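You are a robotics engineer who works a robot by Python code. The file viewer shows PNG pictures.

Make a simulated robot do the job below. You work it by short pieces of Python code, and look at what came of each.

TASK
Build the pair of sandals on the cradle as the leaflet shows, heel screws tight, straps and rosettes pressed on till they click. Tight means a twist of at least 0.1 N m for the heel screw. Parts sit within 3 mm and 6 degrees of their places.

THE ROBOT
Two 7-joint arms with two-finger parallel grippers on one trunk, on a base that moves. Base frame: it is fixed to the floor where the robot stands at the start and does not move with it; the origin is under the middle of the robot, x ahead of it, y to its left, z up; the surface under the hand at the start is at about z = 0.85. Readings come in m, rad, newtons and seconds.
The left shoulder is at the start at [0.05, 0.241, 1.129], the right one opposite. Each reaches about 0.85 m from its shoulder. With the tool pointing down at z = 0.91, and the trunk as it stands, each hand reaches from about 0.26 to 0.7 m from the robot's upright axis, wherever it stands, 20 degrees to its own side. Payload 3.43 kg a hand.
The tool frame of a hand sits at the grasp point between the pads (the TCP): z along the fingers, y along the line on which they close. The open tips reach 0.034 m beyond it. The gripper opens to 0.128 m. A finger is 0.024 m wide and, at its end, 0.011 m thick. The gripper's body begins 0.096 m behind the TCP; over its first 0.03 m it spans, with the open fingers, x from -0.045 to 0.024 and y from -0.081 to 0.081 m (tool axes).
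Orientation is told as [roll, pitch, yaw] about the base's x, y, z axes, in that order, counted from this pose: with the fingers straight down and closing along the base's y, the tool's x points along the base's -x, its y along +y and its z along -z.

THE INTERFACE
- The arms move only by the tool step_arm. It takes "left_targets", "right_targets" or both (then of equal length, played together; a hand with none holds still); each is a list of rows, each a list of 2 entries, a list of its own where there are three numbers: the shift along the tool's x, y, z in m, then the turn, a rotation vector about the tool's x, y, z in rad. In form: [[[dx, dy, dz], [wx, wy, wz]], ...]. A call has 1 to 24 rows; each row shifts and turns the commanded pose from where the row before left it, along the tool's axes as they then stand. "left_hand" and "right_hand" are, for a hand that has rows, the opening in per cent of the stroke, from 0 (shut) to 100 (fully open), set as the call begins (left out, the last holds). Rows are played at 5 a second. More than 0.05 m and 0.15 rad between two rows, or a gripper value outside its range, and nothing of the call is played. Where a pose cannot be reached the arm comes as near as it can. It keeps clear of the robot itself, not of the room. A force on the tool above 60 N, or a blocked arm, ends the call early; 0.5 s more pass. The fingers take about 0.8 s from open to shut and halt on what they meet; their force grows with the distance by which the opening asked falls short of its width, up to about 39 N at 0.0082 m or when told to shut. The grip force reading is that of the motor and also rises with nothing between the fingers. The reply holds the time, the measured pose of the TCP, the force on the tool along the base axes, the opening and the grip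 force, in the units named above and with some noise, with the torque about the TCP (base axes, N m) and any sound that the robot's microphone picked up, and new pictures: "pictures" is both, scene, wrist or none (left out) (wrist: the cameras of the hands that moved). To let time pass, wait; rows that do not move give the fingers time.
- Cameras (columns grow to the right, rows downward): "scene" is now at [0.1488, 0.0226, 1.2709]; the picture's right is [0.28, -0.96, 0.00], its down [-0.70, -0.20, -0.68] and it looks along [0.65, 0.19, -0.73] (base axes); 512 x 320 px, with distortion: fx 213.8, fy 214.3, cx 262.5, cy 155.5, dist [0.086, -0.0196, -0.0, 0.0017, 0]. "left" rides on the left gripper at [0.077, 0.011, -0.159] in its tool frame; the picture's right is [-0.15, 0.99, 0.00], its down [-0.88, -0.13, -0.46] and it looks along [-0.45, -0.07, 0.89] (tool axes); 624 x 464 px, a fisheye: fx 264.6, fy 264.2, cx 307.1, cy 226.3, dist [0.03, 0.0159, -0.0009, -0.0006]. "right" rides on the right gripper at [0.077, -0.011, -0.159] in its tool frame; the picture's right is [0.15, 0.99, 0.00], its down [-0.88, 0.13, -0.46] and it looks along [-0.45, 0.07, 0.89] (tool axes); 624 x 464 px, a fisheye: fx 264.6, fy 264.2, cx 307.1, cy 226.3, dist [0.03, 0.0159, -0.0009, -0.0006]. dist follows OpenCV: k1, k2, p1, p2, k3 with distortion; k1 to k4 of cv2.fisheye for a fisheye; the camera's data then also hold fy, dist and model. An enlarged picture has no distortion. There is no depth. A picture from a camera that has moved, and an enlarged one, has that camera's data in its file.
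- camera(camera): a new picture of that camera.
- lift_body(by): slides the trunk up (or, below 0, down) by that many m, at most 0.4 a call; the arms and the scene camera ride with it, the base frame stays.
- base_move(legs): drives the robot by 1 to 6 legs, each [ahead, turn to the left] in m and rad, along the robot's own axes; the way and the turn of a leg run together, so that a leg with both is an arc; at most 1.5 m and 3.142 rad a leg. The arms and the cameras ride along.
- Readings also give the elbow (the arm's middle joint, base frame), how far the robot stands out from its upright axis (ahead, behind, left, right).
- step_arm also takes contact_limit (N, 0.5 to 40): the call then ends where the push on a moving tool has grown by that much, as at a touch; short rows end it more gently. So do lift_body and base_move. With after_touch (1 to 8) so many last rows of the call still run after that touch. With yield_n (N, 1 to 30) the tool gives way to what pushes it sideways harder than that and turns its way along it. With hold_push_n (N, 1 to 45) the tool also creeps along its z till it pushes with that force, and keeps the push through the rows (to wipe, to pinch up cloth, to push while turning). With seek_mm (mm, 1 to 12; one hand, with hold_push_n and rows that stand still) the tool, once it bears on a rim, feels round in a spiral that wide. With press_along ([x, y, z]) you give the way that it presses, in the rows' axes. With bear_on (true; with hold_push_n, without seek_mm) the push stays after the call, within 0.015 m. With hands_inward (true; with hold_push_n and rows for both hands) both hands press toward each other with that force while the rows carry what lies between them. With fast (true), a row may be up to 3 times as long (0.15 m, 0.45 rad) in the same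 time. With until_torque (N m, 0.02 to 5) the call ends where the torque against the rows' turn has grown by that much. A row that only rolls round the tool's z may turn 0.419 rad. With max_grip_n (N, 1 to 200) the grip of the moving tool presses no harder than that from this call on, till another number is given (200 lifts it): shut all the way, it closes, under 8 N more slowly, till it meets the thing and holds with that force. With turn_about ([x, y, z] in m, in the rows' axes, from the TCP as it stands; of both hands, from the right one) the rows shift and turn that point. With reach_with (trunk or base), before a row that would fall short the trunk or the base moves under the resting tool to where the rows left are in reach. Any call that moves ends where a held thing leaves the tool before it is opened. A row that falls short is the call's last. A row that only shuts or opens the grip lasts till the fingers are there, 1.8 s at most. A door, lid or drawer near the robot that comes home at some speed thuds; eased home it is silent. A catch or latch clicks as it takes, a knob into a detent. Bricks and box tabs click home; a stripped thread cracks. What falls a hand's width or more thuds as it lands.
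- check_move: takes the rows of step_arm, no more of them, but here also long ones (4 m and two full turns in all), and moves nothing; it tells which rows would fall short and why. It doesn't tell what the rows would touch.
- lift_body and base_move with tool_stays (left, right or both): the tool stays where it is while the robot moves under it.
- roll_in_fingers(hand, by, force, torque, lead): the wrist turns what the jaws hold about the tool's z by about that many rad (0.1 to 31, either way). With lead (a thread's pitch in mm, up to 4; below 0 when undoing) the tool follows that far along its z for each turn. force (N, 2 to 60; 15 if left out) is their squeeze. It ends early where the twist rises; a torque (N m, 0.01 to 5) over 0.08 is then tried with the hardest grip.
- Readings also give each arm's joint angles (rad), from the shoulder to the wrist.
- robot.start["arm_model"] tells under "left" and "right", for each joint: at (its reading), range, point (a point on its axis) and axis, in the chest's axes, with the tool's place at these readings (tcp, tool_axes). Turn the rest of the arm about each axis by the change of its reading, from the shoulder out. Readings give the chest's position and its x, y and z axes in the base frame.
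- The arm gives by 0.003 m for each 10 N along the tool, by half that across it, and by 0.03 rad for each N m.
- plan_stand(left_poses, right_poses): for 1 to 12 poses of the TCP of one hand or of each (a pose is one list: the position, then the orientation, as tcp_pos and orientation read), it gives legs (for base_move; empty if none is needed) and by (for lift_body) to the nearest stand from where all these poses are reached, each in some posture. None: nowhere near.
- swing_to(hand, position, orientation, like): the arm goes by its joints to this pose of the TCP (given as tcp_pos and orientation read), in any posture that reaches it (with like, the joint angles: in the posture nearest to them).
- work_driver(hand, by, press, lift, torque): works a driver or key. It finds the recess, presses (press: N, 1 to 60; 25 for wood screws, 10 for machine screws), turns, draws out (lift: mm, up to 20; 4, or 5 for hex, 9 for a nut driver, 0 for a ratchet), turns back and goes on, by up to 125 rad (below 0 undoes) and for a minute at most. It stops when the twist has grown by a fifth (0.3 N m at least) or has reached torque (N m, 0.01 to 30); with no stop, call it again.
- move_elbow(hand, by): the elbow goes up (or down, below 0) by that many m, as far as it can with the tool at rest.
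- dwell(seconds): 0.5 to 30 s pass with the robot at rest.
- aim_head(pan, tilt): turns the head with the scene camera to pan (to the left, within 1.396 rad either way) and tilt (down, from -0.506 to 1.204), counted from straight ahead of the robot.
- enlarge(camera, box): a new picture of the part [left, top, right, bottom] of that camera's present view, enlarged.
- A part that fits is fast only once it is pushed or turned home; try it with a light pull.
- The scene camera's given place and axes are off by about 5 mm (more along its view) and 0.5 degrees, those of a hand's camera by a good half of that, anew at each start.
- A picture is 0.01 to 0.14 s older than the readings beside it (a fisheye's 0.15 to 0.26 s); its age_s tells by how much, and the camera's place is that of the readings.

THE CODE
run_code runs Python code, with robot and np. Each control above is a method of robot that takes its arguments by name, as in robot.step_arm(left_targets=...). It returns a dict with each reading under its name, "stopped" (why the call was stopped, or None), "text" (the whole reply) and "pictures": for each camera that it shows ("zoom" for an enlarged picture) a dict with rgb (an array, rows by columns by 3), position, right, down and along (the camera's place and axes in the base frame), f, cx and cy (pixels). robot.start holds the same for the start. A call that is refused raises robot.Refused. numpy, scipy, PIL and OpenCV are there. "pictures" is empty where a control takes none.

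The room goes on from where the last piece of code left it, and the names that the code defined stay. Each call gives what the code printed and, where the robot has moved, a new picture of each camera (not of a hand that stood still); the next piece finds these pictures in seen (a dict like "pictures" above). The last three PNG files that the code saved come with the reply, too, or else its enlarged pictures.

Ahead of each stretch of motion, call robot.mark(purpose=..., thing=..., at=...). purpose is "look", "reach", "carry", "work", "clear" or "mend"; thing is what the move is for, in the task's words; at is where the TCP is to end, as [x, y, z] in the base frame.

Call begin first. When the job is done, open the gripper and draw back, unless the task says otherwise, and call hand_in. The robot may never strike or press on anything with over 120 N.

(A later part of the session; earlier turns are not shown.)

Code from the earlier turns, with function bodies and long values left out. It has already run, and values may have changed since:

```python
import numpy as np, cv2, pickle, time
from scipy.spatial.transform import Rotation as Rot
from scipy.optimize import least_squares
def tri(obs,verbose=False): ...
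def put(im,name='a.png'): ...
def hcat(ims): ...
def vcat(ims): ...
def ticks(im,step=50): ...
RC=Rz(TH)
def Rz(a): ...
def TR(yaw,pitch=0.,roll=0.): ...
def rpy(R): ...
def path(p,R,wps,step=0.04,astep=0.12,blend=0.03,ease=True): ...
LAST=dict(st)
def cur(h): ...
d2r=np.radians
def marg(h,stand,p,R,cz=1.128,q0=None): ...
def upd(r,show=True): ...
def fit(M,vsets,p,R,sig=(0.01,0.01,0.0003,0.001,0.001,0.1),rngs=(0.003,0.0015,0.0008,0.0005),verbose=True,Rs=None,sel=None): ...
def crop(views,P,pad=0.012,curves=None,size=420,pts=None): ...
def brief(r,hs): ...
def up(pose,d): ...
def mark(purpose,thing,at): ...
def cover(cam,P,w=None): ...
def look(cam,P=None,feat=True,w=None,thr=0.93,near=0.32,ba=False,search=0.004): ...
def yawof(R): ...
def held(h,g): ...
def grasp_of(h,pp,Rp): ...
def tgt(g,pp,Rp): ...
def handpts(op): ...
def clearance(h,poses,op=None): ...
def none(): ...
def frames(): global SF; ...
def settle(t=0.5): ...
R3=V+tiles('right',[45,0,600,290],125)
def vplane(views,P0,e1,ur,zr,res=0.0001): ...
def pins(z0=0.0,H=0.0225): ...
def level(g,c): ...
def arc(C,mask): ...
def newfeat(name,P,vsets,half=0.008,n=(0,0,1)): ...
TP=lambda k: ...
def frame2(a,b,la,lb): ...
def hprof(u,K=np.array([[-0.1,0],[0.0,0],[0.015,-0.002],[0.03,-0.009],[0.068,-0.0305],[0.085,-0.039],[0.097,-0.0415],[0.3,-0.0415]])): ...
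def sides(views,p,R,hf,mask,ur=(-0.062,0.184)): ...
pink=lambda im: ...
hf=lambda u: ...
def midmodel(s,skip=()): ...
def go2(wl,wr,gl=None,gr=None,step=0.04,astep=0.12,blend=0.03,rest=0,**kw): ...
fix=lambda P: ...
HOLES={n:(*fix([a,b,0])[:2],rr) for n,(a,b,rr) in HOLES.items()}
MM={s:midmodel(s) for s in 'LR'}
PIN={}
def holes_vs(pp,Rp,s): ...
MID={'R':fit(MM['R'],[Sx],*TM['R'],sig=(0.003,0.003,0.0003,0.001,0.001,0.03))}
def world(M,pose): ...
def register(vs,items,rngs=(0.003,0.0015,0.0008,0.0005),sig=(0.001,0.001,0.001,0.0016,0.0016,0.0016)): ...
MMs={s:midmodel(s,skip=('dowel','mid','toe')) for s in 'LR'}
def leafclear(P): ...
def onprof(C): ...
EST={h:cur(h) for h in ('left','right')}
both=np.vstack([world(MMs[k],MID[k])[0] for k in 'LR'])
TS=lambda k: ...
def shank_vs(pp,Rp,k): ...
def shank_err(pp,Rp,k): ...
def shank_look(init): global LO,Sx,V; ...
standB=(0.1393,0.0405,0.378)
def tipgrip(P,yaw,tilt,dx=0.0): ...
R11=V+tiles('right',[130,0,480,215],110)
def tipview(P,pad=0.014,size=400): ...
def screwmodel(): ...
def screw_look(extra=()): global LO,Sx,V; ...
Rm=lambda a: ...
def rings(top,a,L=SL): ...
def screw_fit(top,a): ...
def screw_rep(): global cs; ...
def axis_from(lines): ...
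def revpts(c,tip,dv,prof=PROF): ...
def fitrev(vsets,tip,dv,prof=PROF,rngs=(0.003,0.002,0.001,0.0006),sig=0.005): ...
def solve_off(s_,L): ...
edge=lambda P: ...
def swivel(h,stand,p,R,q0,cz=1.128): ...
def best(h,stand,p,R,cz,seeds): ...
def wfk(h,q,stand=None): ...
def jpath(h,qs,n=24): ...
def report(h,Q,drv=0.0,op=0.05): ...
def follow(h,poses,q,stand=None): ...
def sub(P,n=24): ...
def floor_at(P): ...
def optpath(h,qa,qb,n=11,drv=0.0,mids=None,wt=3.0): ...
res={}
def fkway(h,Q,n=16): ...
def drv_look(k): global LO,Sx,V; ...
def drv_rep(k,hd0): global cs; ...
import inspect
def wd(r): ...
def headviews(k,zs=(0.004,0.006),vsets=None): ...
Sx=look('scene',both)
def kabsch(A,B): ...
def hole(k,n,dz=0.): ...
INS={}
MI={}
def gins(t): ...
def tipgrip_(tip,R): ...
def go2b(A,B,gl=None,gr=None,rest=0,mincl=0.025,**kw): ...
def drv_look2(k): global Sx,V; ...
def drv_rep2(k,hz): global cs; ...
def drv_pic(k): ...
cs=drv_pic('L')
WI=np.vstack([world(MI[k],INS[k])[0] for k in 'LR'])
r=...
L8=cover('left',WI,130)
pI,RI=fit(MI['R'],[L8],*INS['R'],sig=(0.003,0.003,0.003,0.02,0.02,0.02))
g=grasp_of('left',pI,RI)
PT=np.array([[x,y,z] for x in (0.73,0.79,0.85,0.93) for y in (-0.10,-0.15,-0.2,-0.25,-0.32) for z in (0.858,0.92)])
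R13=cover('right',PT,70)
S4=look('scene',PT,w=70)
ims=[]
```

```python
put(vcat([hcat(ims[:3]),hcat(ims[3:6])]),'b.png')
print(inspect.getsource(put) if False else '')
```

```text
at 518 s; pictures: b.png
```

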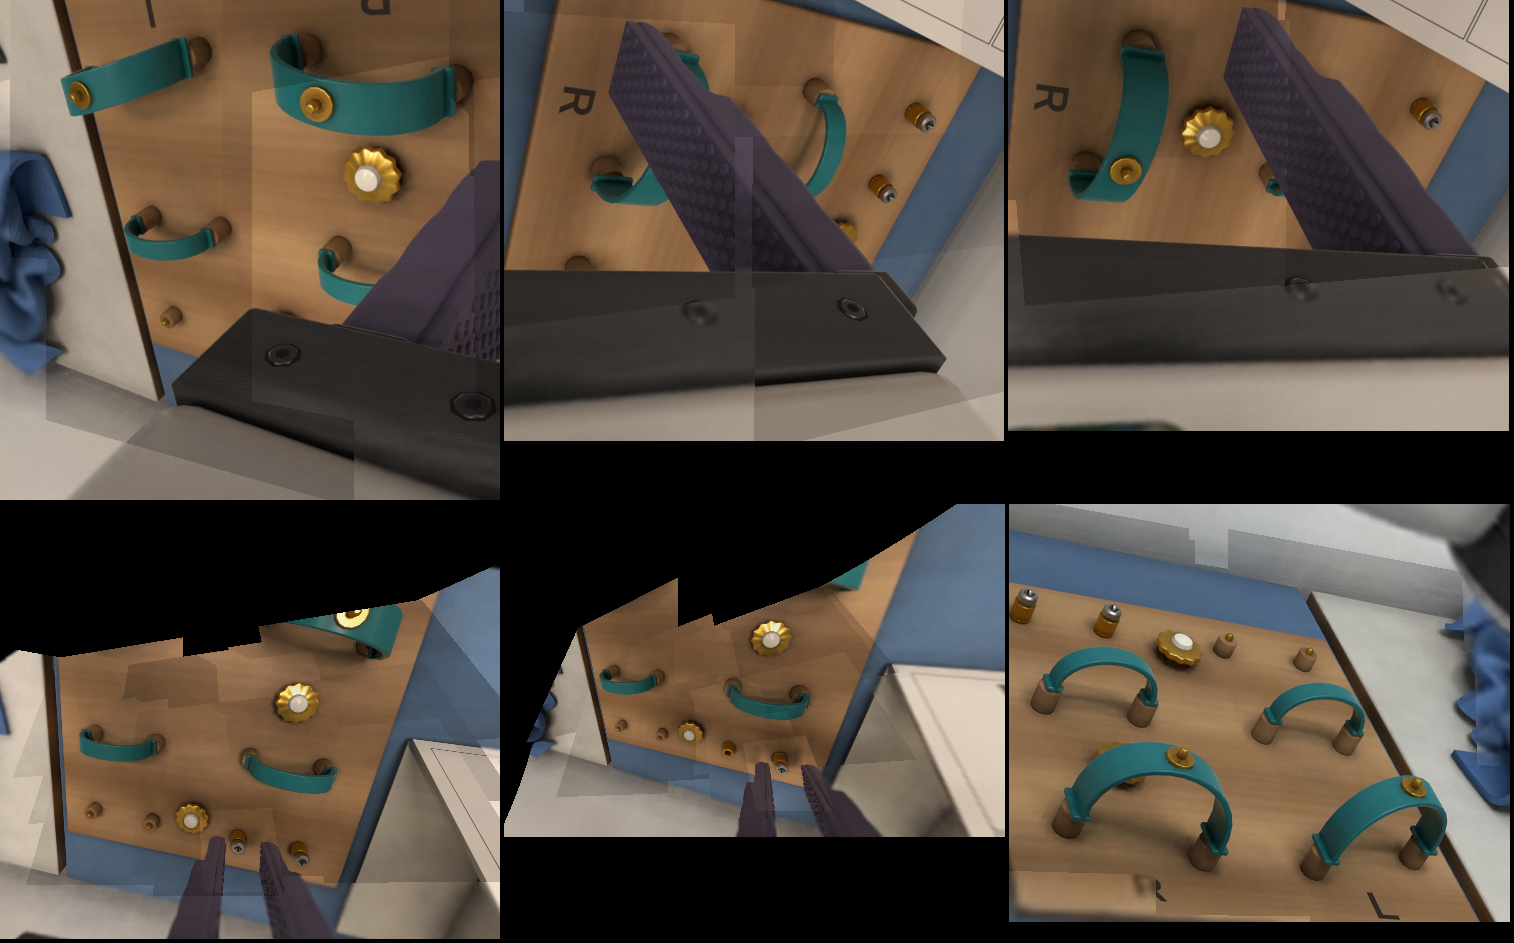

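```python
SP={'wR':np.array([[0.748,-0.116,0.872],[0.742,-0.184,0.872],[0.745,-0.15,0.92]]),'wL':np.array([[0.75,-0.247,0.872],[0.772,-0.312,0.872],[0.76,-0.28,0.92]]),
    'n1':np.array([[0.836,-0.11,0.872],[0.843,-0.165,0.872],[0.84,-0.137,0.90]]),'n2':np.array([[0.852,-0.24,0.872],[0.858,-0.295,0.872],[0.855,-0.267,0.90]])}
CR={n:[crop(vs,SP[n],0.016,size=620) for vs in ((S4,R13,R3) if n[0]=='w' else (S4,R13,R11))] for n in SP}
put(vcat([hcat([ticks(c.img) for c in CR[n]]) for n in ('wR','wL')]),'a.png')
put(vcat([hcat([ticks(c.img) for c in CR[n]]) for n in ('n1','n2')]),'b.png')
print({n:[c.img.shape for c in CR[n]] for n in CR})
```

```text
{'wR': [(489, 620, 3), (560, 620, 3), (365, 620, 3)], 'wL': [(516, 620, 3), (515, 620, 3), (380, 620, 3)], 'n1': [(432, 620, 3), (442, 620, 3), (413, 620, 3)], 'n2': [(451, 621, 3), (454, 620, 3), (335, 620, 3)]}
at 518 s; pictures: a.png, b.png
```

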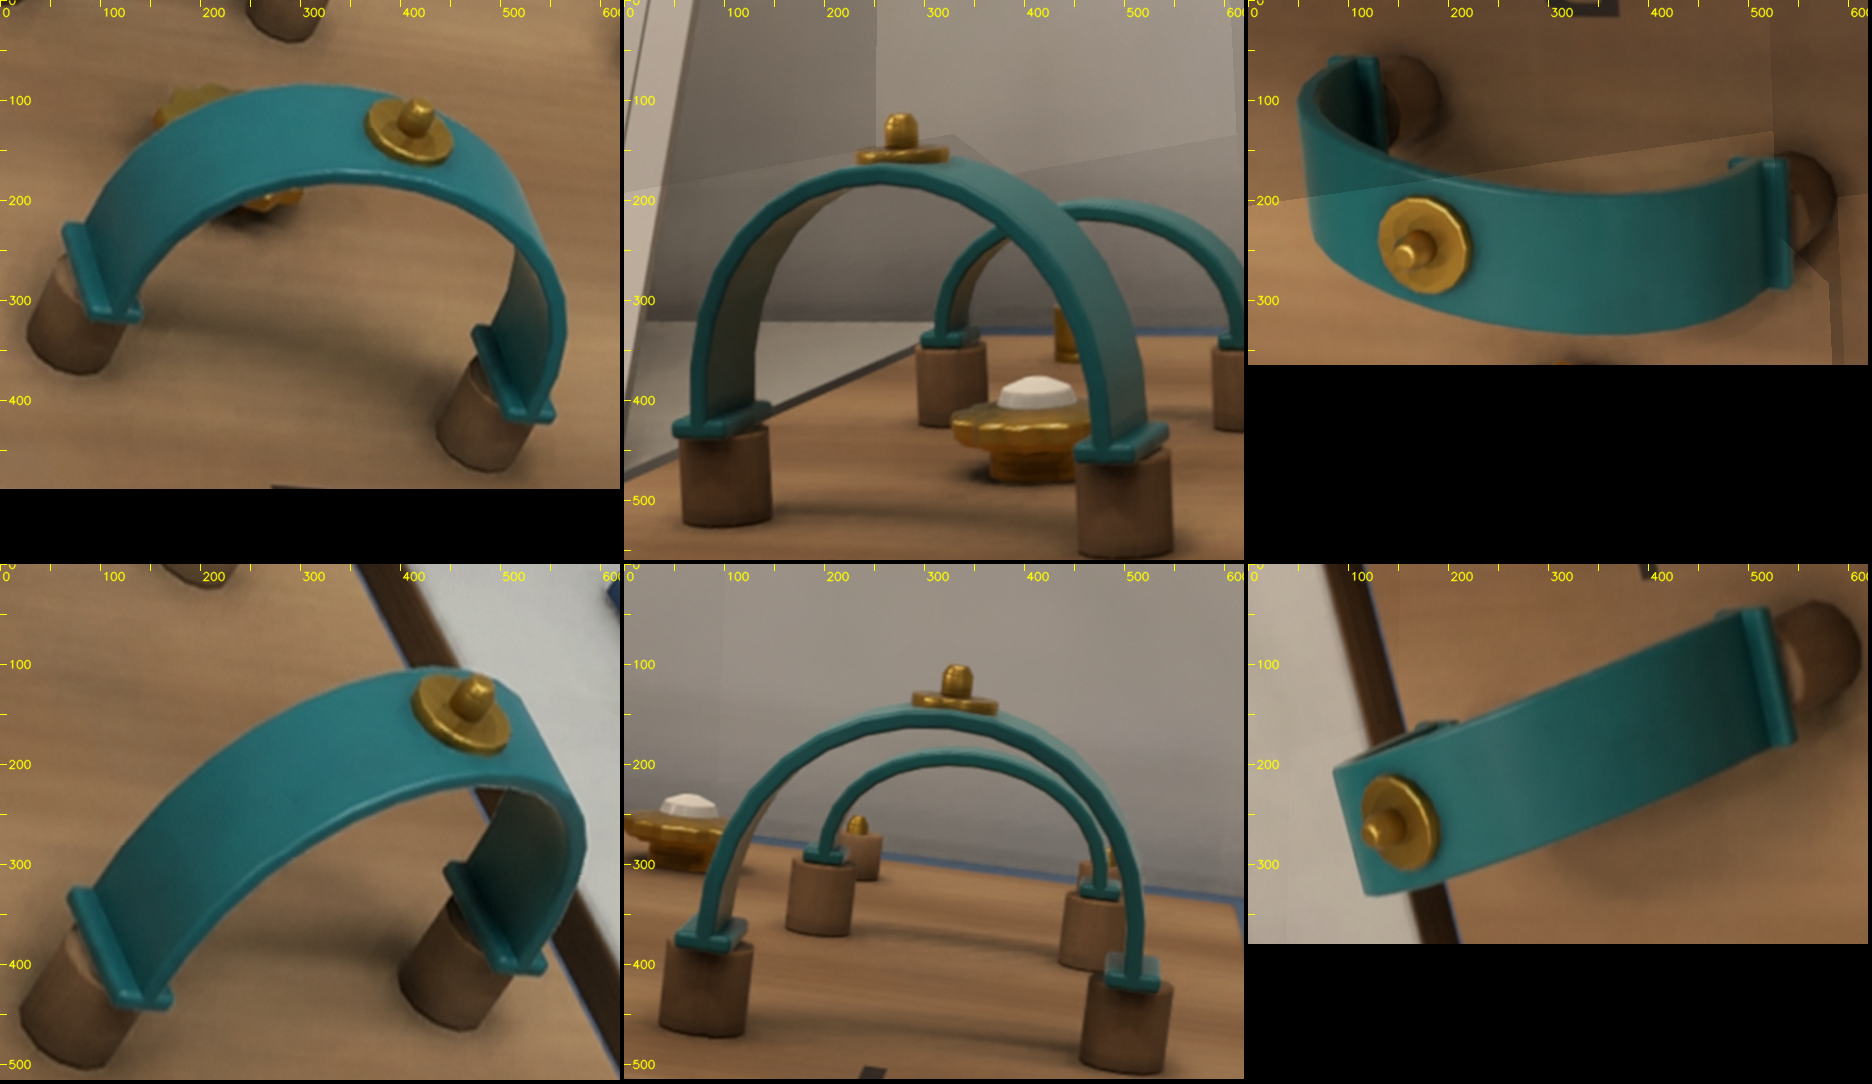

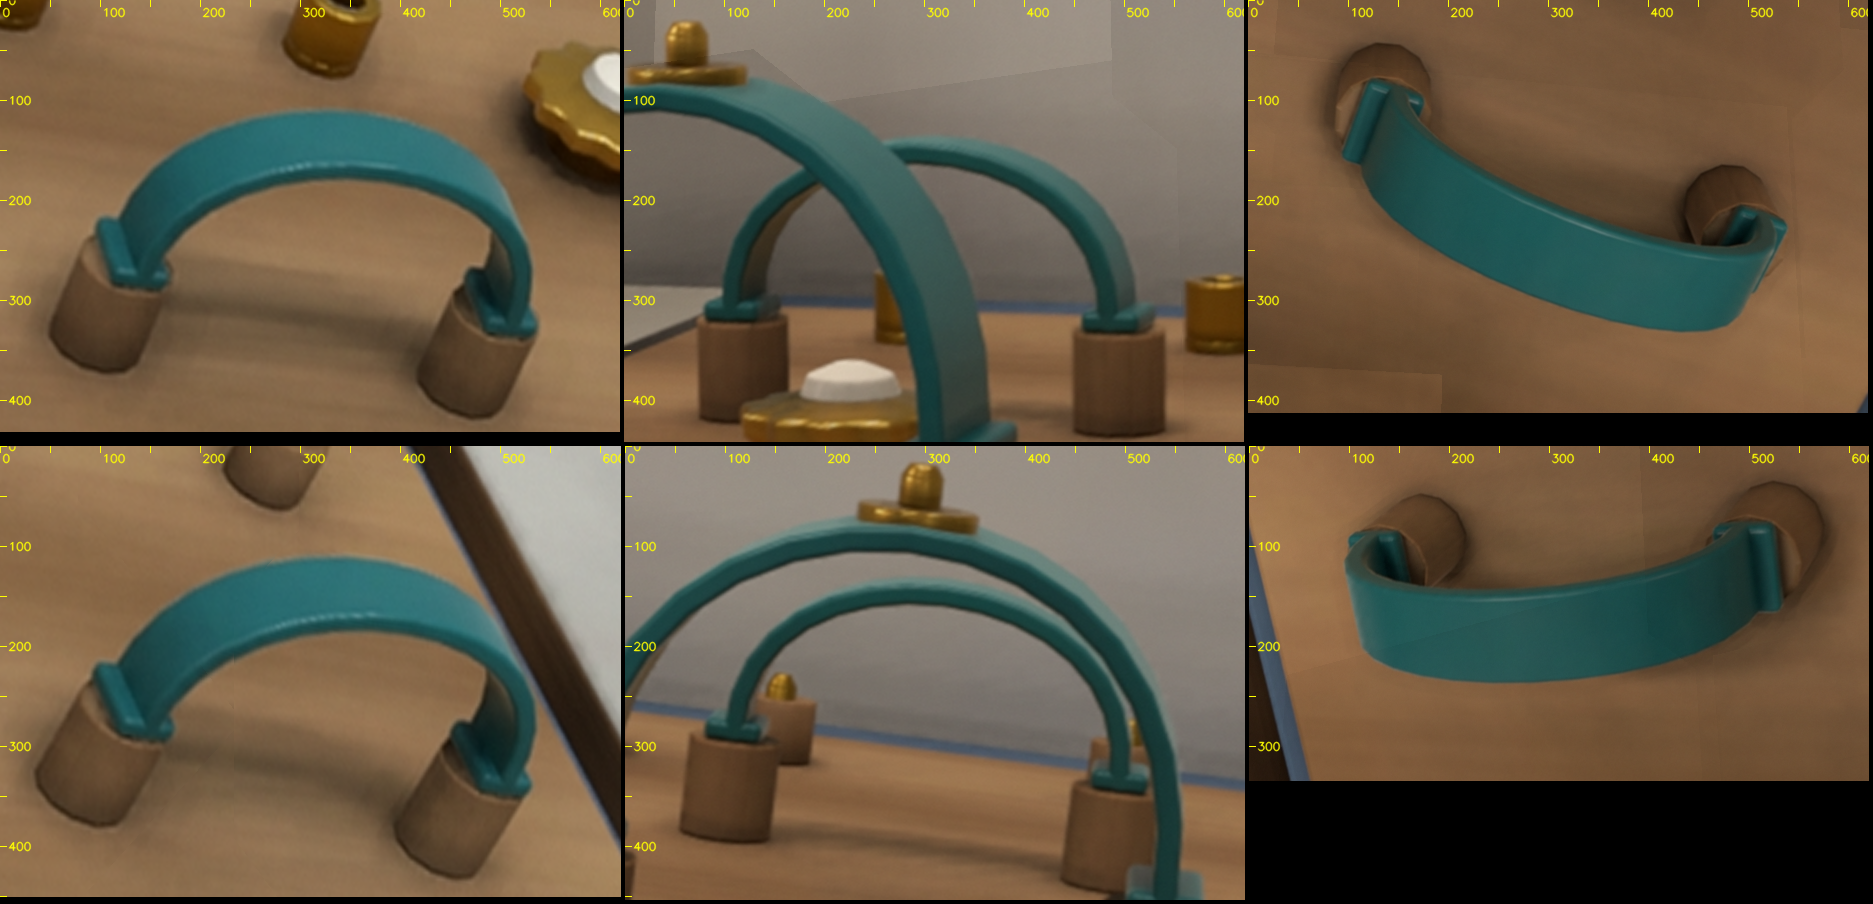

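```python
src='''
from scipy.ndimage import distance_transform_edt as edt, map_coordinates as mapc
def teal(im):
    f=cv2.GaussianBlur(im.astype(np.float32),(0,0),1.0); r,g,b=f[...,0],f[...,1],f[...,2]
    return (g-r)/(g+r+10)-1.5*np.maximum((b-g)/(b+g+10)-0.04,0)
def sdf(m): return np.where(m,0.5-edt(m),edt(~m)-0.5).astype(np.float32)
def strapgeo(q,n=41):
    """q: s,a,h,w,th,fx,fy,fz,e ; origin between the pegs under the flanges. returns sample points and quads"""
    s,a,h,w,th,fx,fy,fz,e=q; t=np.linspace(0,np.pi,n); c=np.cos(t); sn=np.maximum(np.sin(t),0)
    y=a*np.sign(c)*np.abs(c)**e; z=fz*0.5+h*sn**e; T=np.gradient(np.c_[y,z],axis=0); T[0]=[0,1]; T[-1]=[0,-1]; T/=np.linalg.norm(T,axis=1,keepdims=True); N=np.c_[T[:,1],-T[:,0]]
    rings=np.stack([np.c_[s*y/a+sx*w/2,y+so*N[:,0]*th/2,z+so*N[:,1]*th/2] for sx,so in((-1,1),(1,1),(1,-1),(-1,-1))],1)
    Q=[np.array([rings[i,j],rings[i+1,j],rings[i+1,(j+1)%4],rings[i,(j+1)%4]]) for i in range(n-1) for j in range(4)]
    P=[rings.reshape(-1,3),((rings[1:]+rings[:-1])/2).reshape(-1,3)]+[(rings[:,0]*(1-k)+rings[:,1]*k) for k in(0.25,0.5,0.75)]+[(rings[:,3]*(1-k)+rings[:,2]*k) for k in(0.25,0.5,0.75)]
    for sg in(1,-1):
        C=np.array([[sg*s+i*fx/2,sg*a+j*fy/2,k*fz] for k in(0,1) for i,j in((-1,-1),(1,-1),(1,1),(-1,1))])
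        for f in([0,1,2,3],[4,5,6,7],[0,1,5,4],[1,2,6,5],[2,3,7,6],[3,0,4,7]): Q.append(C[f])
        for i in range(4):
            for o in(0,4):
                k=np.linspace(0.15,0.85,8 if i%2==0 else 4)[:,None]; P.append(C[o+i]*(1-k)+C[o+(i+1)%4]*k)
            P.append(((C[i]+C[i+4])/2)[None])
    return np.vstack(P),np.array(Q)
def rmask(c,Q):
    m=np.zeros(c.img.shape[:2],np.uint8); uv=c.proj(Q.reshape(-1,3)).reshape(-1,4,2)
    for q in uv: cv2.fillConvexPoly(m,np.round(q*16).astype(np.int32),1,8,4)
    return m>0
def silsel(c,vs,P,Q,maxd):
    D=sdf(rmask(c,Q)); uv=c.proj(P); H,W=D.shape; ok=(uv[:,0]>3)&(uv[:,0]<W-4)&(uv[:,1]>3)&(uv[:,1]<H-4)
    d=mapc(D,uv.T[::-1],order=1,mode='nearest'); ok&=d>-1.3
    if not hasattr(c,'D'): c.D=cv2.GaussianBlur(sdf(teal(c.img)>0.16),(0,0),0.8)
    dist=np.linalg.norm(P.mean(0)-c.pose()[0]); c.res=dist/c.f
    g=lambda F:np.stack([mapc(x,uv.T[::-1],order=1,mode='nearest') for x in np.gradient(cv2.GaussianBlur(F,(0,0),1.5))],1)
    g0,g1=g(D),g(c.D); ok&=(g0*g1).sum(1)>0.6
    ok&=np.abs(mapc(c.D,uv.T[::-1],order=1,mode='nearest'))*c.res<maxd
    return np.where(ok)[0]
def silfit(items,rngs=(0.004,0.002,0.001,0.0006),sig=(0.005,)*3+(0.01,0.01,0.1),q=None,qsig=None,verbose=True):
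    """items: [(crops,p,R,shear sign)]; one shape q for all, refitted if qsig is given"""
    q=np.array(q,float); n=len(items); x=np.zeros(6*n+9); sg=np.r_[np.tile(sig,n),qsig if qsig is not None else [1e-7]*9]
    def geo(x,i):
        qq=q+x[-9:]; qq[0]*=items[i][3]; P,Q=strapgeo(qq); p,R=pose(x,i); return P@R.T+p,Q@R.T+p
    pose=lambda x,i:(items[i][1]+x[6*i:6*i+3],Rot.from_rotvec(x[6*i+3:6*i+6]).as_matrix()@items[i][2])
    free=np.arange(len(x)) if qsig is not None else np.arange(6*n)
    for rng in rngs:
        S=[[silsel(c,None,*geo(x,i),rng) for c in it[0]] for i,it in enumerate(items)]
        def rs(x):
            out=[]
            for i,it in enumerate(items):
                P=geo(x,i)[0]; out+=[mapc(c.D,c.proj(P[I]).T[::-1],order=1,mode='nearest')*c.res for c,I in zip(it[0],S[i])]
            return out
        def f(y):
            z=x.copy(); z[free]=y*sg[free]; r=np.concatenate(rs(z))/max(0.0002,rng/5); return np.r_[np.sign(r)*np.sqrt(np.log1p(r*r)),y]
        y0=x[free]/sg[free]
        def J(y):
            f0=f(y); st=np.minimum(0.02,np.where(np.arange(len(x))[free]<6*n,np.tile([5e-5]*3+[1.5e-3]*3,n+2)[:len(free)]/sg[free],0.02))
            return np.stack([(f(y+st[k]*np.eye(len(y))[k])-f0)/st[k] for k in range(len(y))],1)
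        x[free]=least_squares(f,y0,J,max_nfev=12).x*sg[free]
    out=[pose(x,i) for i in range(n)]
    if verbose:
        for p,R in out: print('strap',p.round(4),np.degrees(Rot.from_matrix(R).as_euler('xyz')).round(2))
        print('n',[len(r) for r in rs(x)],'med',[round(float(np.median(np.abs(r)))*1000,2) if len(r) else None for r in rs(x)])
    return out,q+x[-9:]
def silshow(crs,q,sgn,p,R):
    qq=np.array(q,float); qq[0]*=sgn; P,Q=strapgeo(qq); ims=[]
    for c in crs:
        im=c.img.copy(); m=rmask(c,Q@R.T+p).astype(np.uint8); cv2.drawContours(im,cv2.findContours(m,cv2.RETR_LIST,cv2.CHAIN_APPROX_NONE)[0],-1,(255,0,255),1); ims.append(im)
    return hcat(ims)
'''
open('lib11.py','w').write(src); exec(src)
a=CR['wR']; print('stud',tri([(a[0],(421,104)),(a[2],(158,260))]),tri([(a[0],(421,104)),(a[1],(277,115)),(a[2],(158,260))]))
for n_,pp in {'Lf front-outer':((90,310),(50,420),(538,160)),'Rf front-inner':((504,412),(452,446),(122,58))}.items(): print(n_,tri(list(zip(a,pp))))
print('rear-outer',tri([(a[0],(64,225)),(a[2],(540,288))]))
a=CR['wL']; print('stud',tri([(a[0],(482,116)),(a[2],(120,267))]),tri([(a[0],(482,116)),(a[1],(334,102)),(a[2],(120,267))]))
```

```text
stud (array([ 0.7461, -0.1491,  0.9191]), array([0.03, 0.03])) (array([ 0.7455, -0.1485,  0.9195]), array([0.21, 0.51, 0.42]))
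Lf front-outer (array([ 0.7381, -0.1114,  0.8745]), array([0.03, 0.02, 0.01]))
Rf front-inner (array([ 0.7321, -0.1797,  0.8744]), array([0.51, 0.31, 0.76]))
rear-outer (array([ 0.7579, -0.1099,  0.8735]), array([0.07, 0.07]))
stud (array([ 0.7592, -0.2768,  0.9212]), array([0.05, 0.05])) (array([ 0.7599, -0.2777,  0.92  ]), array([0.5 , 0.65, 0.47]))
at 518 s; pictures: none, as the robot has not moved
```

```python
import time; t0=time.time()
qW=[0.007,0.0336,0.037,0.018,0.0026,0.019,0.008,0.0025,1.0]
RT=Rz(d2r(6.8)); qs=[0.0005,0.0003,0.003,0.002,0.0006,0.002,0.001,0.0006,0.1]
o,qW=silfit([([CR['wR'][i] for i in (0,2)],np.array([0.7461,-0.1491,0.8715]),RT,1),([CR['wL'][i] for i in (0,2)],np.array([0.7592,-0.2768,0.8715]),RT,-1)],q=qW,qsig=qs,rngs=(0.003,0.0015,0.0008,0.0006))
ST={'wR':o[0],'wL':o[1]}; print((qW*1000).round(2),time.time()-t0)
put(vcat([silshow(CR['wR'],qW,1,*ST['wR']),silshow(CR['wL'],qW,-1,*ST['wL'])]),'a.png')
qN=[0.0,0.0271,0.024,0.011,0.0026,0.012,0.008,0.0025,1.0]; qs[0]=1e-5
o,qN=silfit([([CR['n1'][i] for i in (0,2)],np.array([0.8395,-0.1375,0.8715]),RT,1),([CR['n2'][i] for i in (0,2)],np.array([0.855,-0.2675,0.8715]),RT,1)],q=qN,qsig=qs,rngs=(0.004,0.002,0.001,0.0006))
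ST.update(n1=o[0],n2=o[1]); print((qN*1000).round(2),time.time()-t0)
put(vcat([silshow(CR['n1'],qN,1,*ST['n1']),silshow(CR['n2'],qN,1,*ST['n2'])]),'b.png')
```

```text
strap [ 0.7456 -0.149   0.8722] [ 0.04 -0.15  6.83]
strap [ 0.7608 -0.2782  0.8724] [ 0.19 -0.18  6.94]
n [168, 147, 154, 140] med [0.08, 0.08, 0.06, 0.08]
[  7.07  33.58  38.33  18.91   2.18  18.8    7.63   2.03 916.04] 4.1550445556640625
strap [ 0.8388 -0.1373  0.8734] [-0.01 -0.06  6.77]
strap [ 0.8536 -0.2661  0.8735] [-0.21  0.05  6.36]
n [179, 147, 176, 143] med [0.05, 0.05, 0.05, 0.09]
[  0.    26.95  22.32  11.2    1.93  11.09   6.91   1.77 930.45] 10.893819808959961
at 518 s; pictures: a.png, b.png
```

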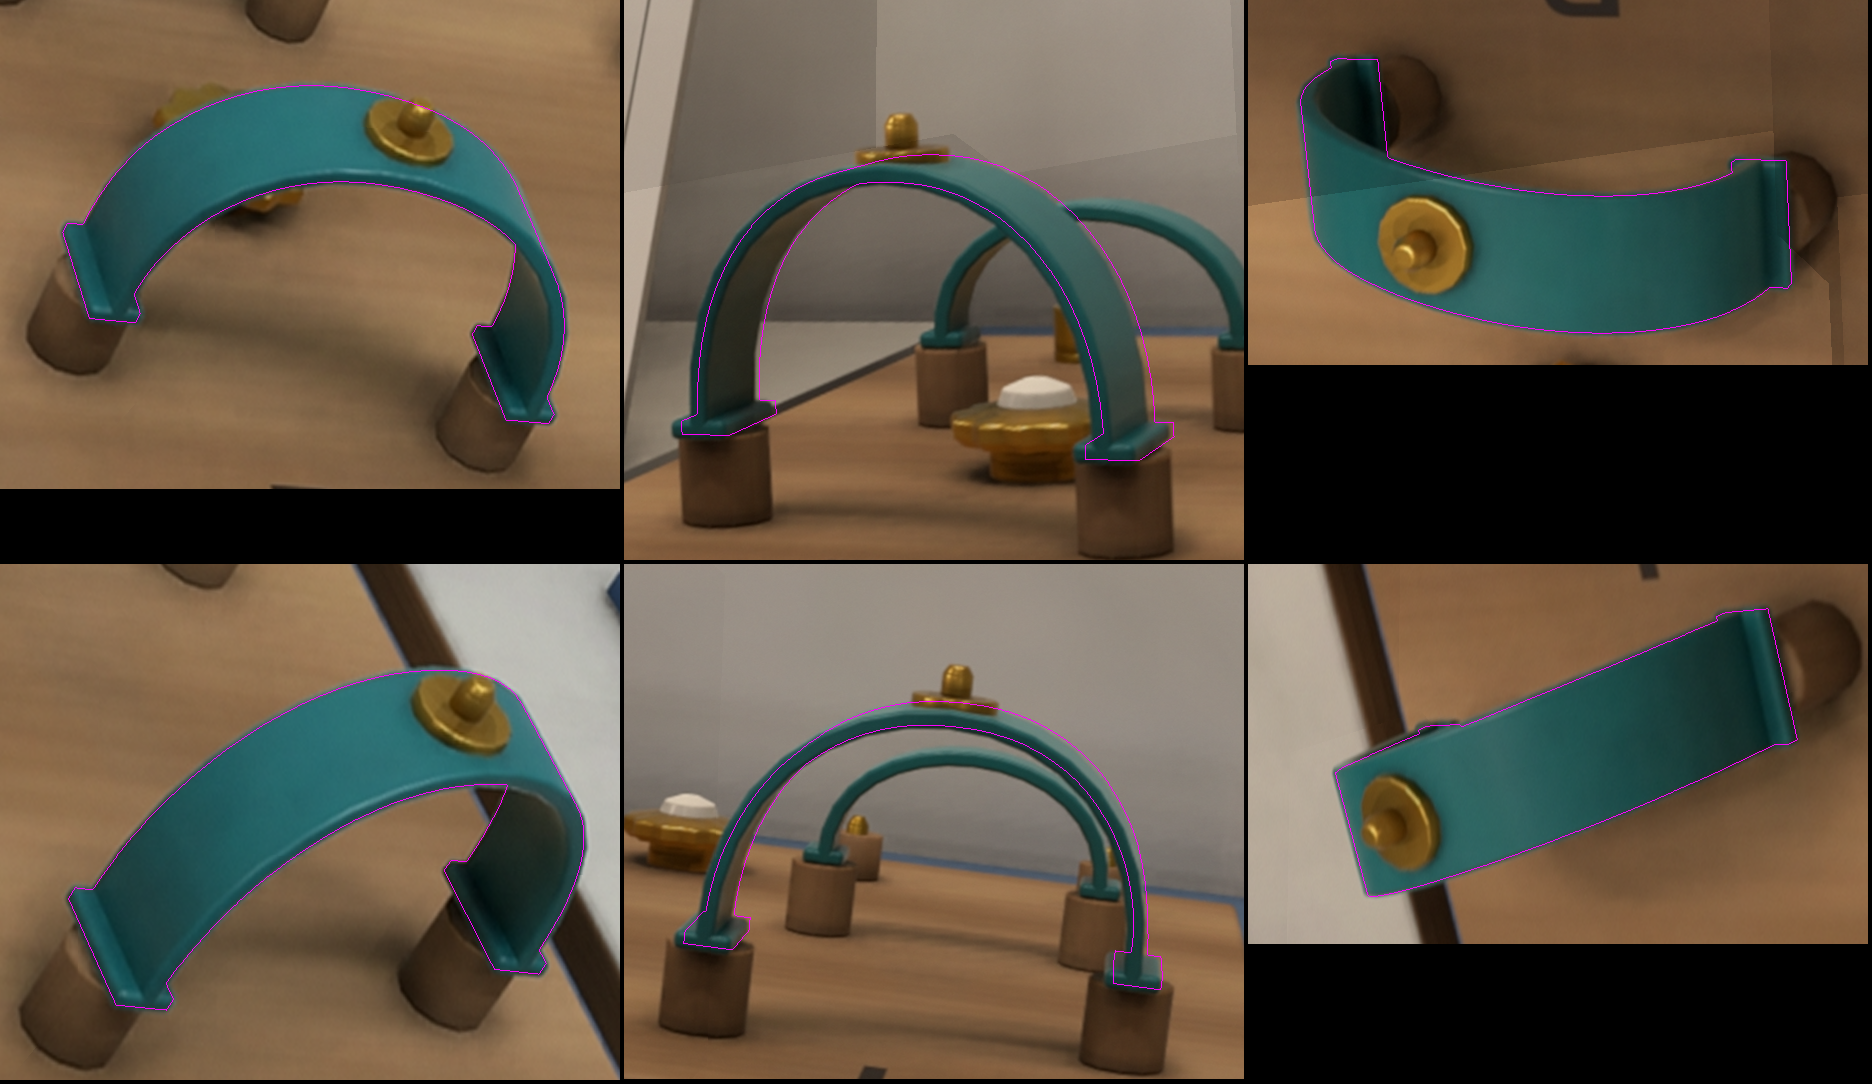

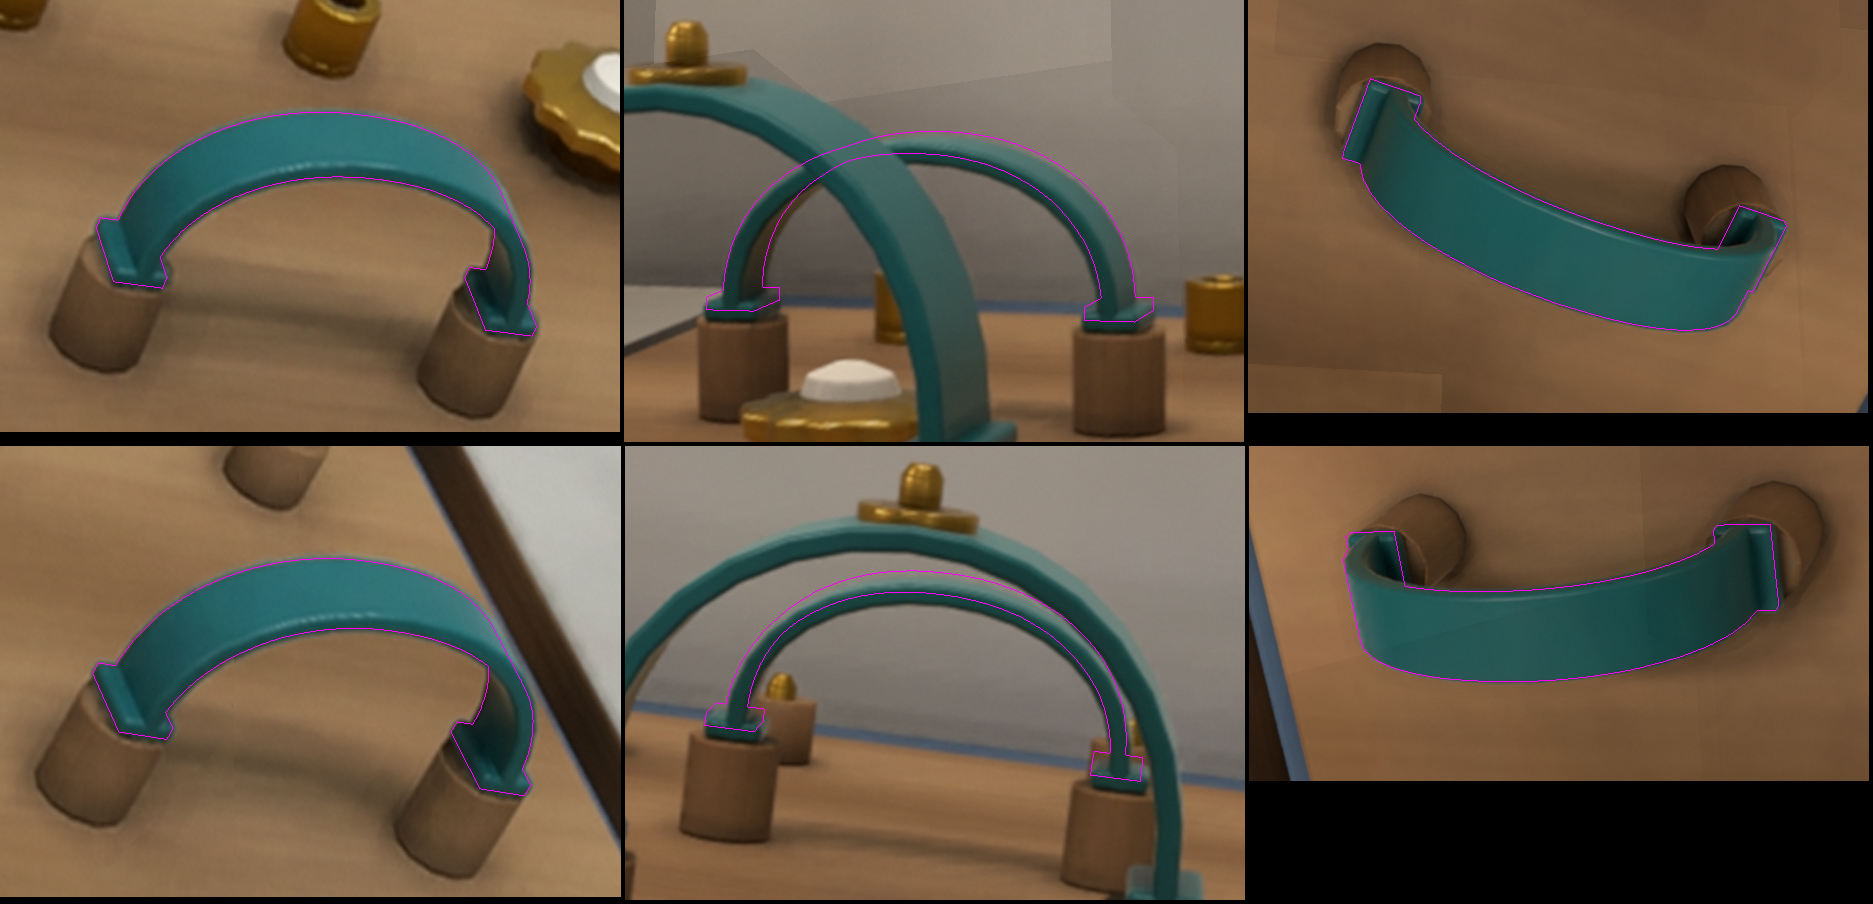

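```python
for n in ('n1','n2'): ST[n]=(ST[n][0],Rz(d2r(6.7)))
S5=look('scene',both,w=64)
for k in 'LR':
    MID[k]=fit(MM[k],[S5],MID[k][0],Rz(Rot.from_matrix(MID[k][1]).as_euler('xyz')[2]),sig=(0.003,0.003,0.0003,0.002,0.002,0.02))
    print(k,'vs SF',((MID[k][0]-np.r_[SF[k][:2],0.9269])@RC*1000).round(1), PIN[k])
ims=[]
for k in 'LR':
    row=[]
    for n in ('dowel','mid','toe','wi','wo','ni','no'):
        P=MID[k][0]+MID[k][1]@hole(k,n); a=np.linspace(0,6.28,24); C=P+np.c_[np.cos(a),np.sin(a),0*a]*HOLES[n][2]
        row.append(crop(S5,[P],0.008,size=250,curves=[C]).img)
    ims.append(hcat(row))
put(vcat(ims))
```

```text
locate scene 2 deg [-0. -0. -0.] mm [0.  0.  0.1] res {} rms 0.08
fit p [0.4516 0.2508 0.9267] rpy [-0.06  0.05  6.68] moved mm [ 0.48 -0.94 -0.18] deg [-0.06  0.05  0.19] n 374 med 0.06
L vs SF [-0.2 -1.  -0.2] [array([0.4061, 0.2467, 0.9322]), array([0.5793, 0.2669, 0.892 ]), array([0.617 , 0.2714, 0.892 ])]
fit p [0.4663 0.1274 0.9263] rpy [-0.03 -0.06  6.71] moved mm [-1.   -0.4   0.01] deg [-0.03 -0.06 -0.22] n 379 med 0.05
R vs SF [-0.2 -1.1 -0.6] [array([0.4208, 0.1236, 0.9321]), array([0.5941, 0.1443, 0.8919]), array([0.6318, 0.1488, 0.8919])]
at 518 s; pictures: a.png
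```

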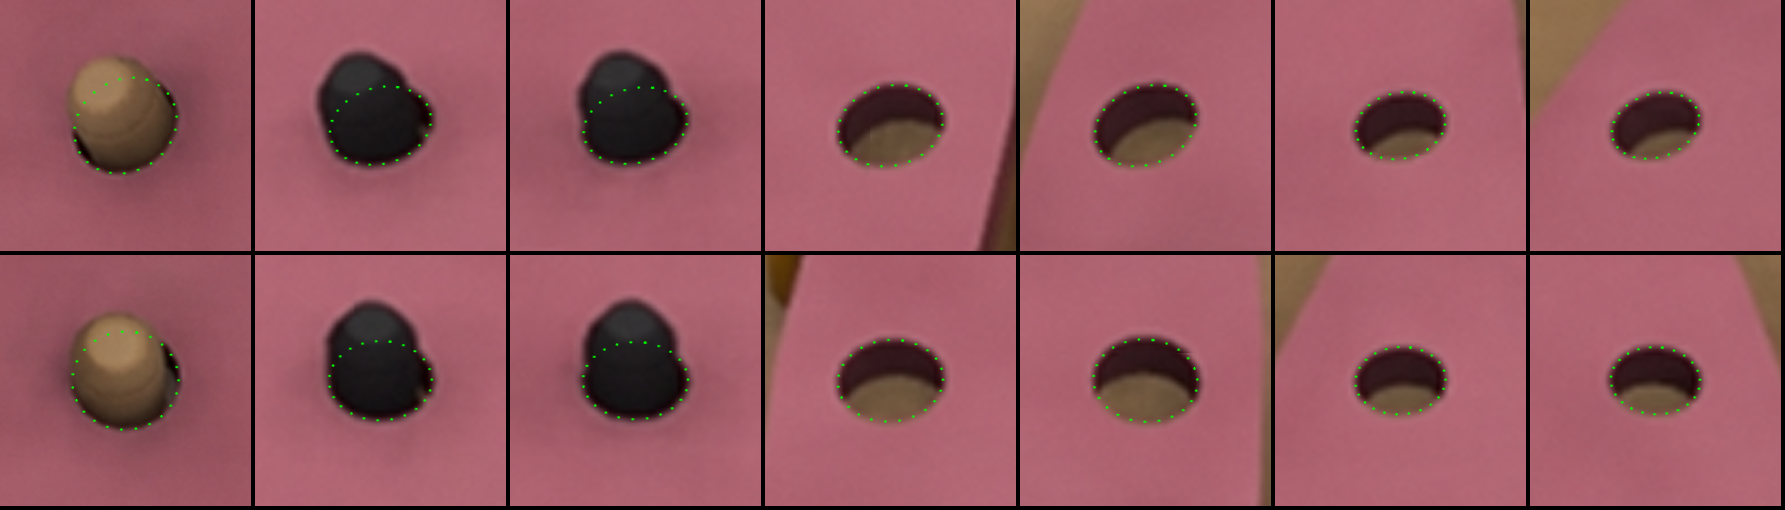

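```python
def sgrip(n,depth=None):
    """crown pinch: tool pose in the strap frame"""
    q=qW if n[0]=='w' else qN; top=q[7]/2+q[2]+q[4]/2; sg={'wR':1,'wL':-1}.get(n,0)
    yaw=-np.pi/2-sg*np.arctan2(q[0],q[1]); d=depth or (0.013 if n[0]=='w' else 0.012)
    return tipgrip_(np.array([0,0,top-d]),TR(yaw))
for n in ST:
    G_=tgt(sgrip(n),*ST[n]); m=marg('right',standB,*G_,q0=np.array([1.7,0.4,-1.6,1.2,-1.5,1.3,-1.0])); print(n,G_[0].round(4),np.degrees(yawof(G_[1])).round(1),m[0].round(2),round(m[1],4),round(m[2],2), round(leafclear(handpts(0.03)@G_[1].T+G_[0]),3))
Gs=tgt(sgrip('n1'),*ST['n1']); Hs=up(Gs,0.035)
p,R=EST['right']; qn=np.array(LAST['right_joint angles'])
pu=p+[0,0,0.05]; qa=marg('right',standB,pu,R,q0=qn)[0]; qb=marg('right',standB,*Hs,q0=np.array([1.7,0.4,-1.6,1.2,-1.5,1.3,-1.0]))[0]; print(qn,qa.round(2),qb.round(2))
F_=res['flip'][0] if isinstance(res['flip'],tuple) else res['flip']
Qf,c=optpath('right',qa,qb,mids=[F_[8],F_[6],F_[4]]); print(c); print(Qf.round(2)); report('right',Qf,op=0.056)
```

```text
wR [ 0.7455 -0.1491  0.9337] 84.9 [ 1.83  1.07 -1.81  1.51 -1.45  1.57 -0.68] 0.0 0.44 0.089
wL [ 0.7606 -0.2785  0.9338] 108.8 [ 1.81  1.27 -1.75  1.36 -1.51  1.63 -1.44] 0.0 0.38 0.186
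n1 [ 0.8388 -0.1373  0.9196] 96.7 [ 1.72  0.77 -1.79  0.91 -1.42  1.55 -1.18] 0.0 0.46 0.051
n2 [ 0.8536 -0.2661  0.9197] 96.7 [ 1.7   0.88 -1.76  0.68 -1.45  1.58 -1.52] 0.0 0.43 0.109
[ 0.674  1.737 -2.489  2.15  -1.546 -1.789 -0.429] [ 0.32  1.9  -2.16  2.3  -1.59 -1.77 -0.4 ] [ 1.8   0.75 -1.83  0.89 -1.38  1.6  -1.19]
1.3593359604645958
[[ 0.32  1.9  -2.16  2.3  -1.59 -1.77 -0.4 ]
 [ 0.59  2.04 -2.01  2.31 -1.62 -1.5  -0.38]
 [ 0.84  2.07 -1.89  2.27 -1.63 -1.16 -0.43]
 [ 1.07  2.02 -1.79  2.21 -1.63 -0.8  -0.51]
 [ 1.28  1.93 -1.72  2.12 -1.62 -0.42 -0.61]
 [ 1.46  1.79 -1.68  2.01 -1.61 -0.04 -0.72]
 [ 1.61  1.62 -1.66  1.87 -1.59  0.33 -0.83]
 [ 1.73  1.43 -1.67  1.69 -1.56  0.69 -0.93]
 [ 1.81  1.22 -1.7   1.47 -1.51  1.02 -1.03]
 [ 1.84  0.99 -1.75  1.21 -1.46  1.33 -1.12]
 [ 1.8   0.75 -1.83  0.89 -1.38  1.6  -1.19]]
[ 0.5  -0.34  0.92] z [ 0.99  0.13 -0.05] low 0.9 tip  elbow [ 0.35 -0.46  1.2 ] wrist [ 0.26 -0.37  0.93] body 0.2 leaf 0.36
[ 0.57 -0.31  0.97] z [0.96 0.25 0.14] low 0.9 tip  elbow [ 0.31 -0.46  1.23] wrist [ 0.35 -0.37  0.94] body 0.2 leaf 0.3
[ 0.64 -0.27  1.01] z [0.91 0.37 0.18] low 0.91 tip  elbow [ 0.28 -0.46  1.21] wrist [ 0.42 -0.36  0.96] body 0.19 leaf 0.25
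[ 0.69 -0.24  1.02] z [0.88 0.46 0.13] low 0.93 tip  elbow [ 0.28 -0.47  1.18] wrist [ 0.48 -0.35  0.99] body 0.2 leaf 0.2
[ 0.74 -0.21  1.03] z [0.85 0.53 0.01] low 0.95 tip  elbow [ 0.3  -0.47  1.15] wrist [ 0.54 -0.34  1.03] body 0.2 leaf 0.16
[ 0.79 -0.19  1.03] z [ 0.81  0.56 -0.17] low 0.96 tip  elbow [ 0.34 -0.47  1.13] wrist [ 0.6  -0.32  1.07] body 0.21 leaf 0.12
[ 0.82 -0.16  1.02] z [ 0.75  0.55 -0.37] low 0.97 tip  elbow [ 0.39 -0.45  1.13] wrist [ 0.65 -0.29  1.11] body 0.21 leaf 0.08
[ 0.85 -0.15  1.01] z [ 0.65  0.48 -0.59] low 0.96 tip  elbow [ 0.45 -0.42  1.14] wrist [ 0.7  -0.26  1.15] body 0.21 leaf 0.07
[ 0.86 -0.14  1.  ] z [ 0.5   0.35 -0.79] low 0.95 tip  elbow [ 0.49 -0.38  1.16] wrist [ 0.75 -0.22  1.19] body 0.2 leaf 0.06
[ 0.86 -0.14  0.98] z [ 0.28  0.18 -0.94] low 0.94 tip  elbow [ 0.53 -0.33  1.17] wrist [ 0.79 -0.18  1.21] body 0.18 leaf 0.07
[ 0.84 -0.14  0.95] z [ 0.  0. -1.] low 0.92 tip  elbow [ 0.57 -0.26  1.18] wrist [ 0.84 -0.14  1.19] body 0.16 leaf 0.06
at 518 s; pictures: none, as the robot has not moved
```

```python
gIR=grasp_of('left',pI,RI)
TI=0.008
def insT(k): return (MID[k][0]+RC@np.array([0,0.0003,TI]),MID[k][1])
Pl=tgt(gIR,*insT('R')); Hl=up(Pl,0.016)
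pl,Rl=EST['left']
wl=[(pl+[-0.005,0,0.05],Rl),(np.array([0.52,0.41,1.015]),Hl[1]),(np.array([0.465,0.20,1.01]),Hl[1]),(Hl[0]+[0,0.004,0.02],Hl[1]),Hl]
A=path(pl,Rl,wl,step=0.028,blend=0.06)
B=path(p,R,[(pu,R)]+fkway('right',Qf,16)[1:],step=0.04,astep=0.12,blend=0.02)
print(len(A),len(B))
Pp=np.vstack([MI['R'][0],MI['R'][0]-[0,0,TI]])
for a in A[::2]:
    Rp=a[1]@gIR[1].T; W_=Pp@Rp.T+a[0]-Rp@gIR[0]; print(a[0].round(3),'low',W_[:,2].min().round(3),'leaf',round(leafclear(W_),3))
go2b(A,B,dry=True)
```

```text
20 25
[0.686 0.449 0.913] low 0.867 leaf 0.052
[0.659 0.443 0.956] low 0.906 leaf 0.05
[0.61  0.432 0.977] low 0.918 leaf 0.048
[0.561 0.419 0.998] low 0.93 leaf 0.06
[0.52  0.387 1.012] low 0.938 leaf 0.072
[0.501 0.336 1.013] low 0.938 leaf 0.086
[0.487 0.283 1.012] low 0.937 leaf 0.102
[0.473 0.23  1.011] low 0.935 leaf 0.119
[0.461 0.176 1.005] low 0.93 leaf 0.131
[0.454 0.128 0.987] low 0.912 leaf 0.132
clearance 0.253 rows 25
at 518 s; pictures: scene
```

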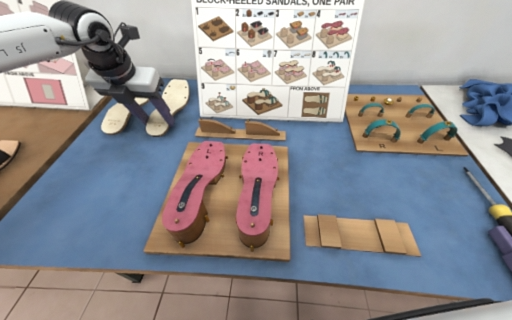

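```python
mark('carry','right insole (right hand on to the first toe strap)',Hl[0])
go2b(A,B,rest=2)
print(LAST['right_joint angles'],LAST['left_joint angles'])
def ins_look(k,g):
    global VL,Sx,cs
    pI,RI=held('left',g); W_=world(MI[k],(pI,RI))[0]; o='L' if k=='R' else 'R'
    VL=cover('left',np.vstack([W_,both]),120); Sx=look('scene',np.vstack([W_,both]),w=70)
    a=fit(MI[k],[VL],pI,RI,sig=(0.002,0.002,0.002,0.02,0.03,0.02)); g2=grasp_of('left',*a)
    print('tip in insole',((g2[0]+g2[1][:,2]*0.034)*1000).round(1),np.degrees(rpy(g2[1])).round(1))
    b=fit(MI[k],[Sx],*a,sig=(0.003,0.003,0.001,0.003,0.003,0.02))
    return g2,a,b
g2,a,b=ins_look('R',gIR)
Wm=world(MMs['L'],MID['L'])[0]
put(hcat([crop(x,np.vstack([world(MI['R'],a)[0],both]),0.01,curves=[world(MI['R'],y)[0],Wm],size=800).img for x,y in ((VL,a),(Sx,b))]))
```

```text
clearance 0.253 rows 27
left tcp [0.4523, 0.1265, 0.9765] rpy [  -0.2    0.7 -173.3] F [0.1, -0.2, -0.5] T [0.03, 0.03, 0.0] w 0.0572 gf 27.1
right tcp [0.8368, -0.1367, 0.9511] rpy [ -0.2   0.3 -83. ] F [0.4, 0.2, 0.4] T [0.03, -0.01, 0.02] w 0.0562 gf 0.2
   clock: 524.2 | left joints allow a turn about the tool's z of: [4.363, -2.443] | right joints allow a turn about the tool's z of: [4.189, -1.745]
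[1.433, 0.717, -0.995, 0.894, -1.962, 1.873, -1.225] [2.004, 0.129, -1.689, 1.869, -1.189, 1.398, 1.417]
locate scene 2 deg [-0.   -0.01  0.  ] mm [0.  0.  0.1] res {} rms 0.07
fit p [0.4643 0.1281 0.9502] rpy [-0.   -0.09  6.64] moved mm [-1.95  0.64 -0.12] deg [ 0.03 -0.04 -0.07] n 225 med 0.07
tip in insole [-9.9 -0.7 -8.1] [  -0.2    0.6 -179.9]
fit p [0.466  0.1283 0.9492] rpy [ 0.01 -0.14  6.75] moved mm [ 1.72 -0.06 -1.01] deg [ 0.01 -0.05  0.11] n 31 med 0.1
at 524 s; pictures: scene, right, left, a.png
```

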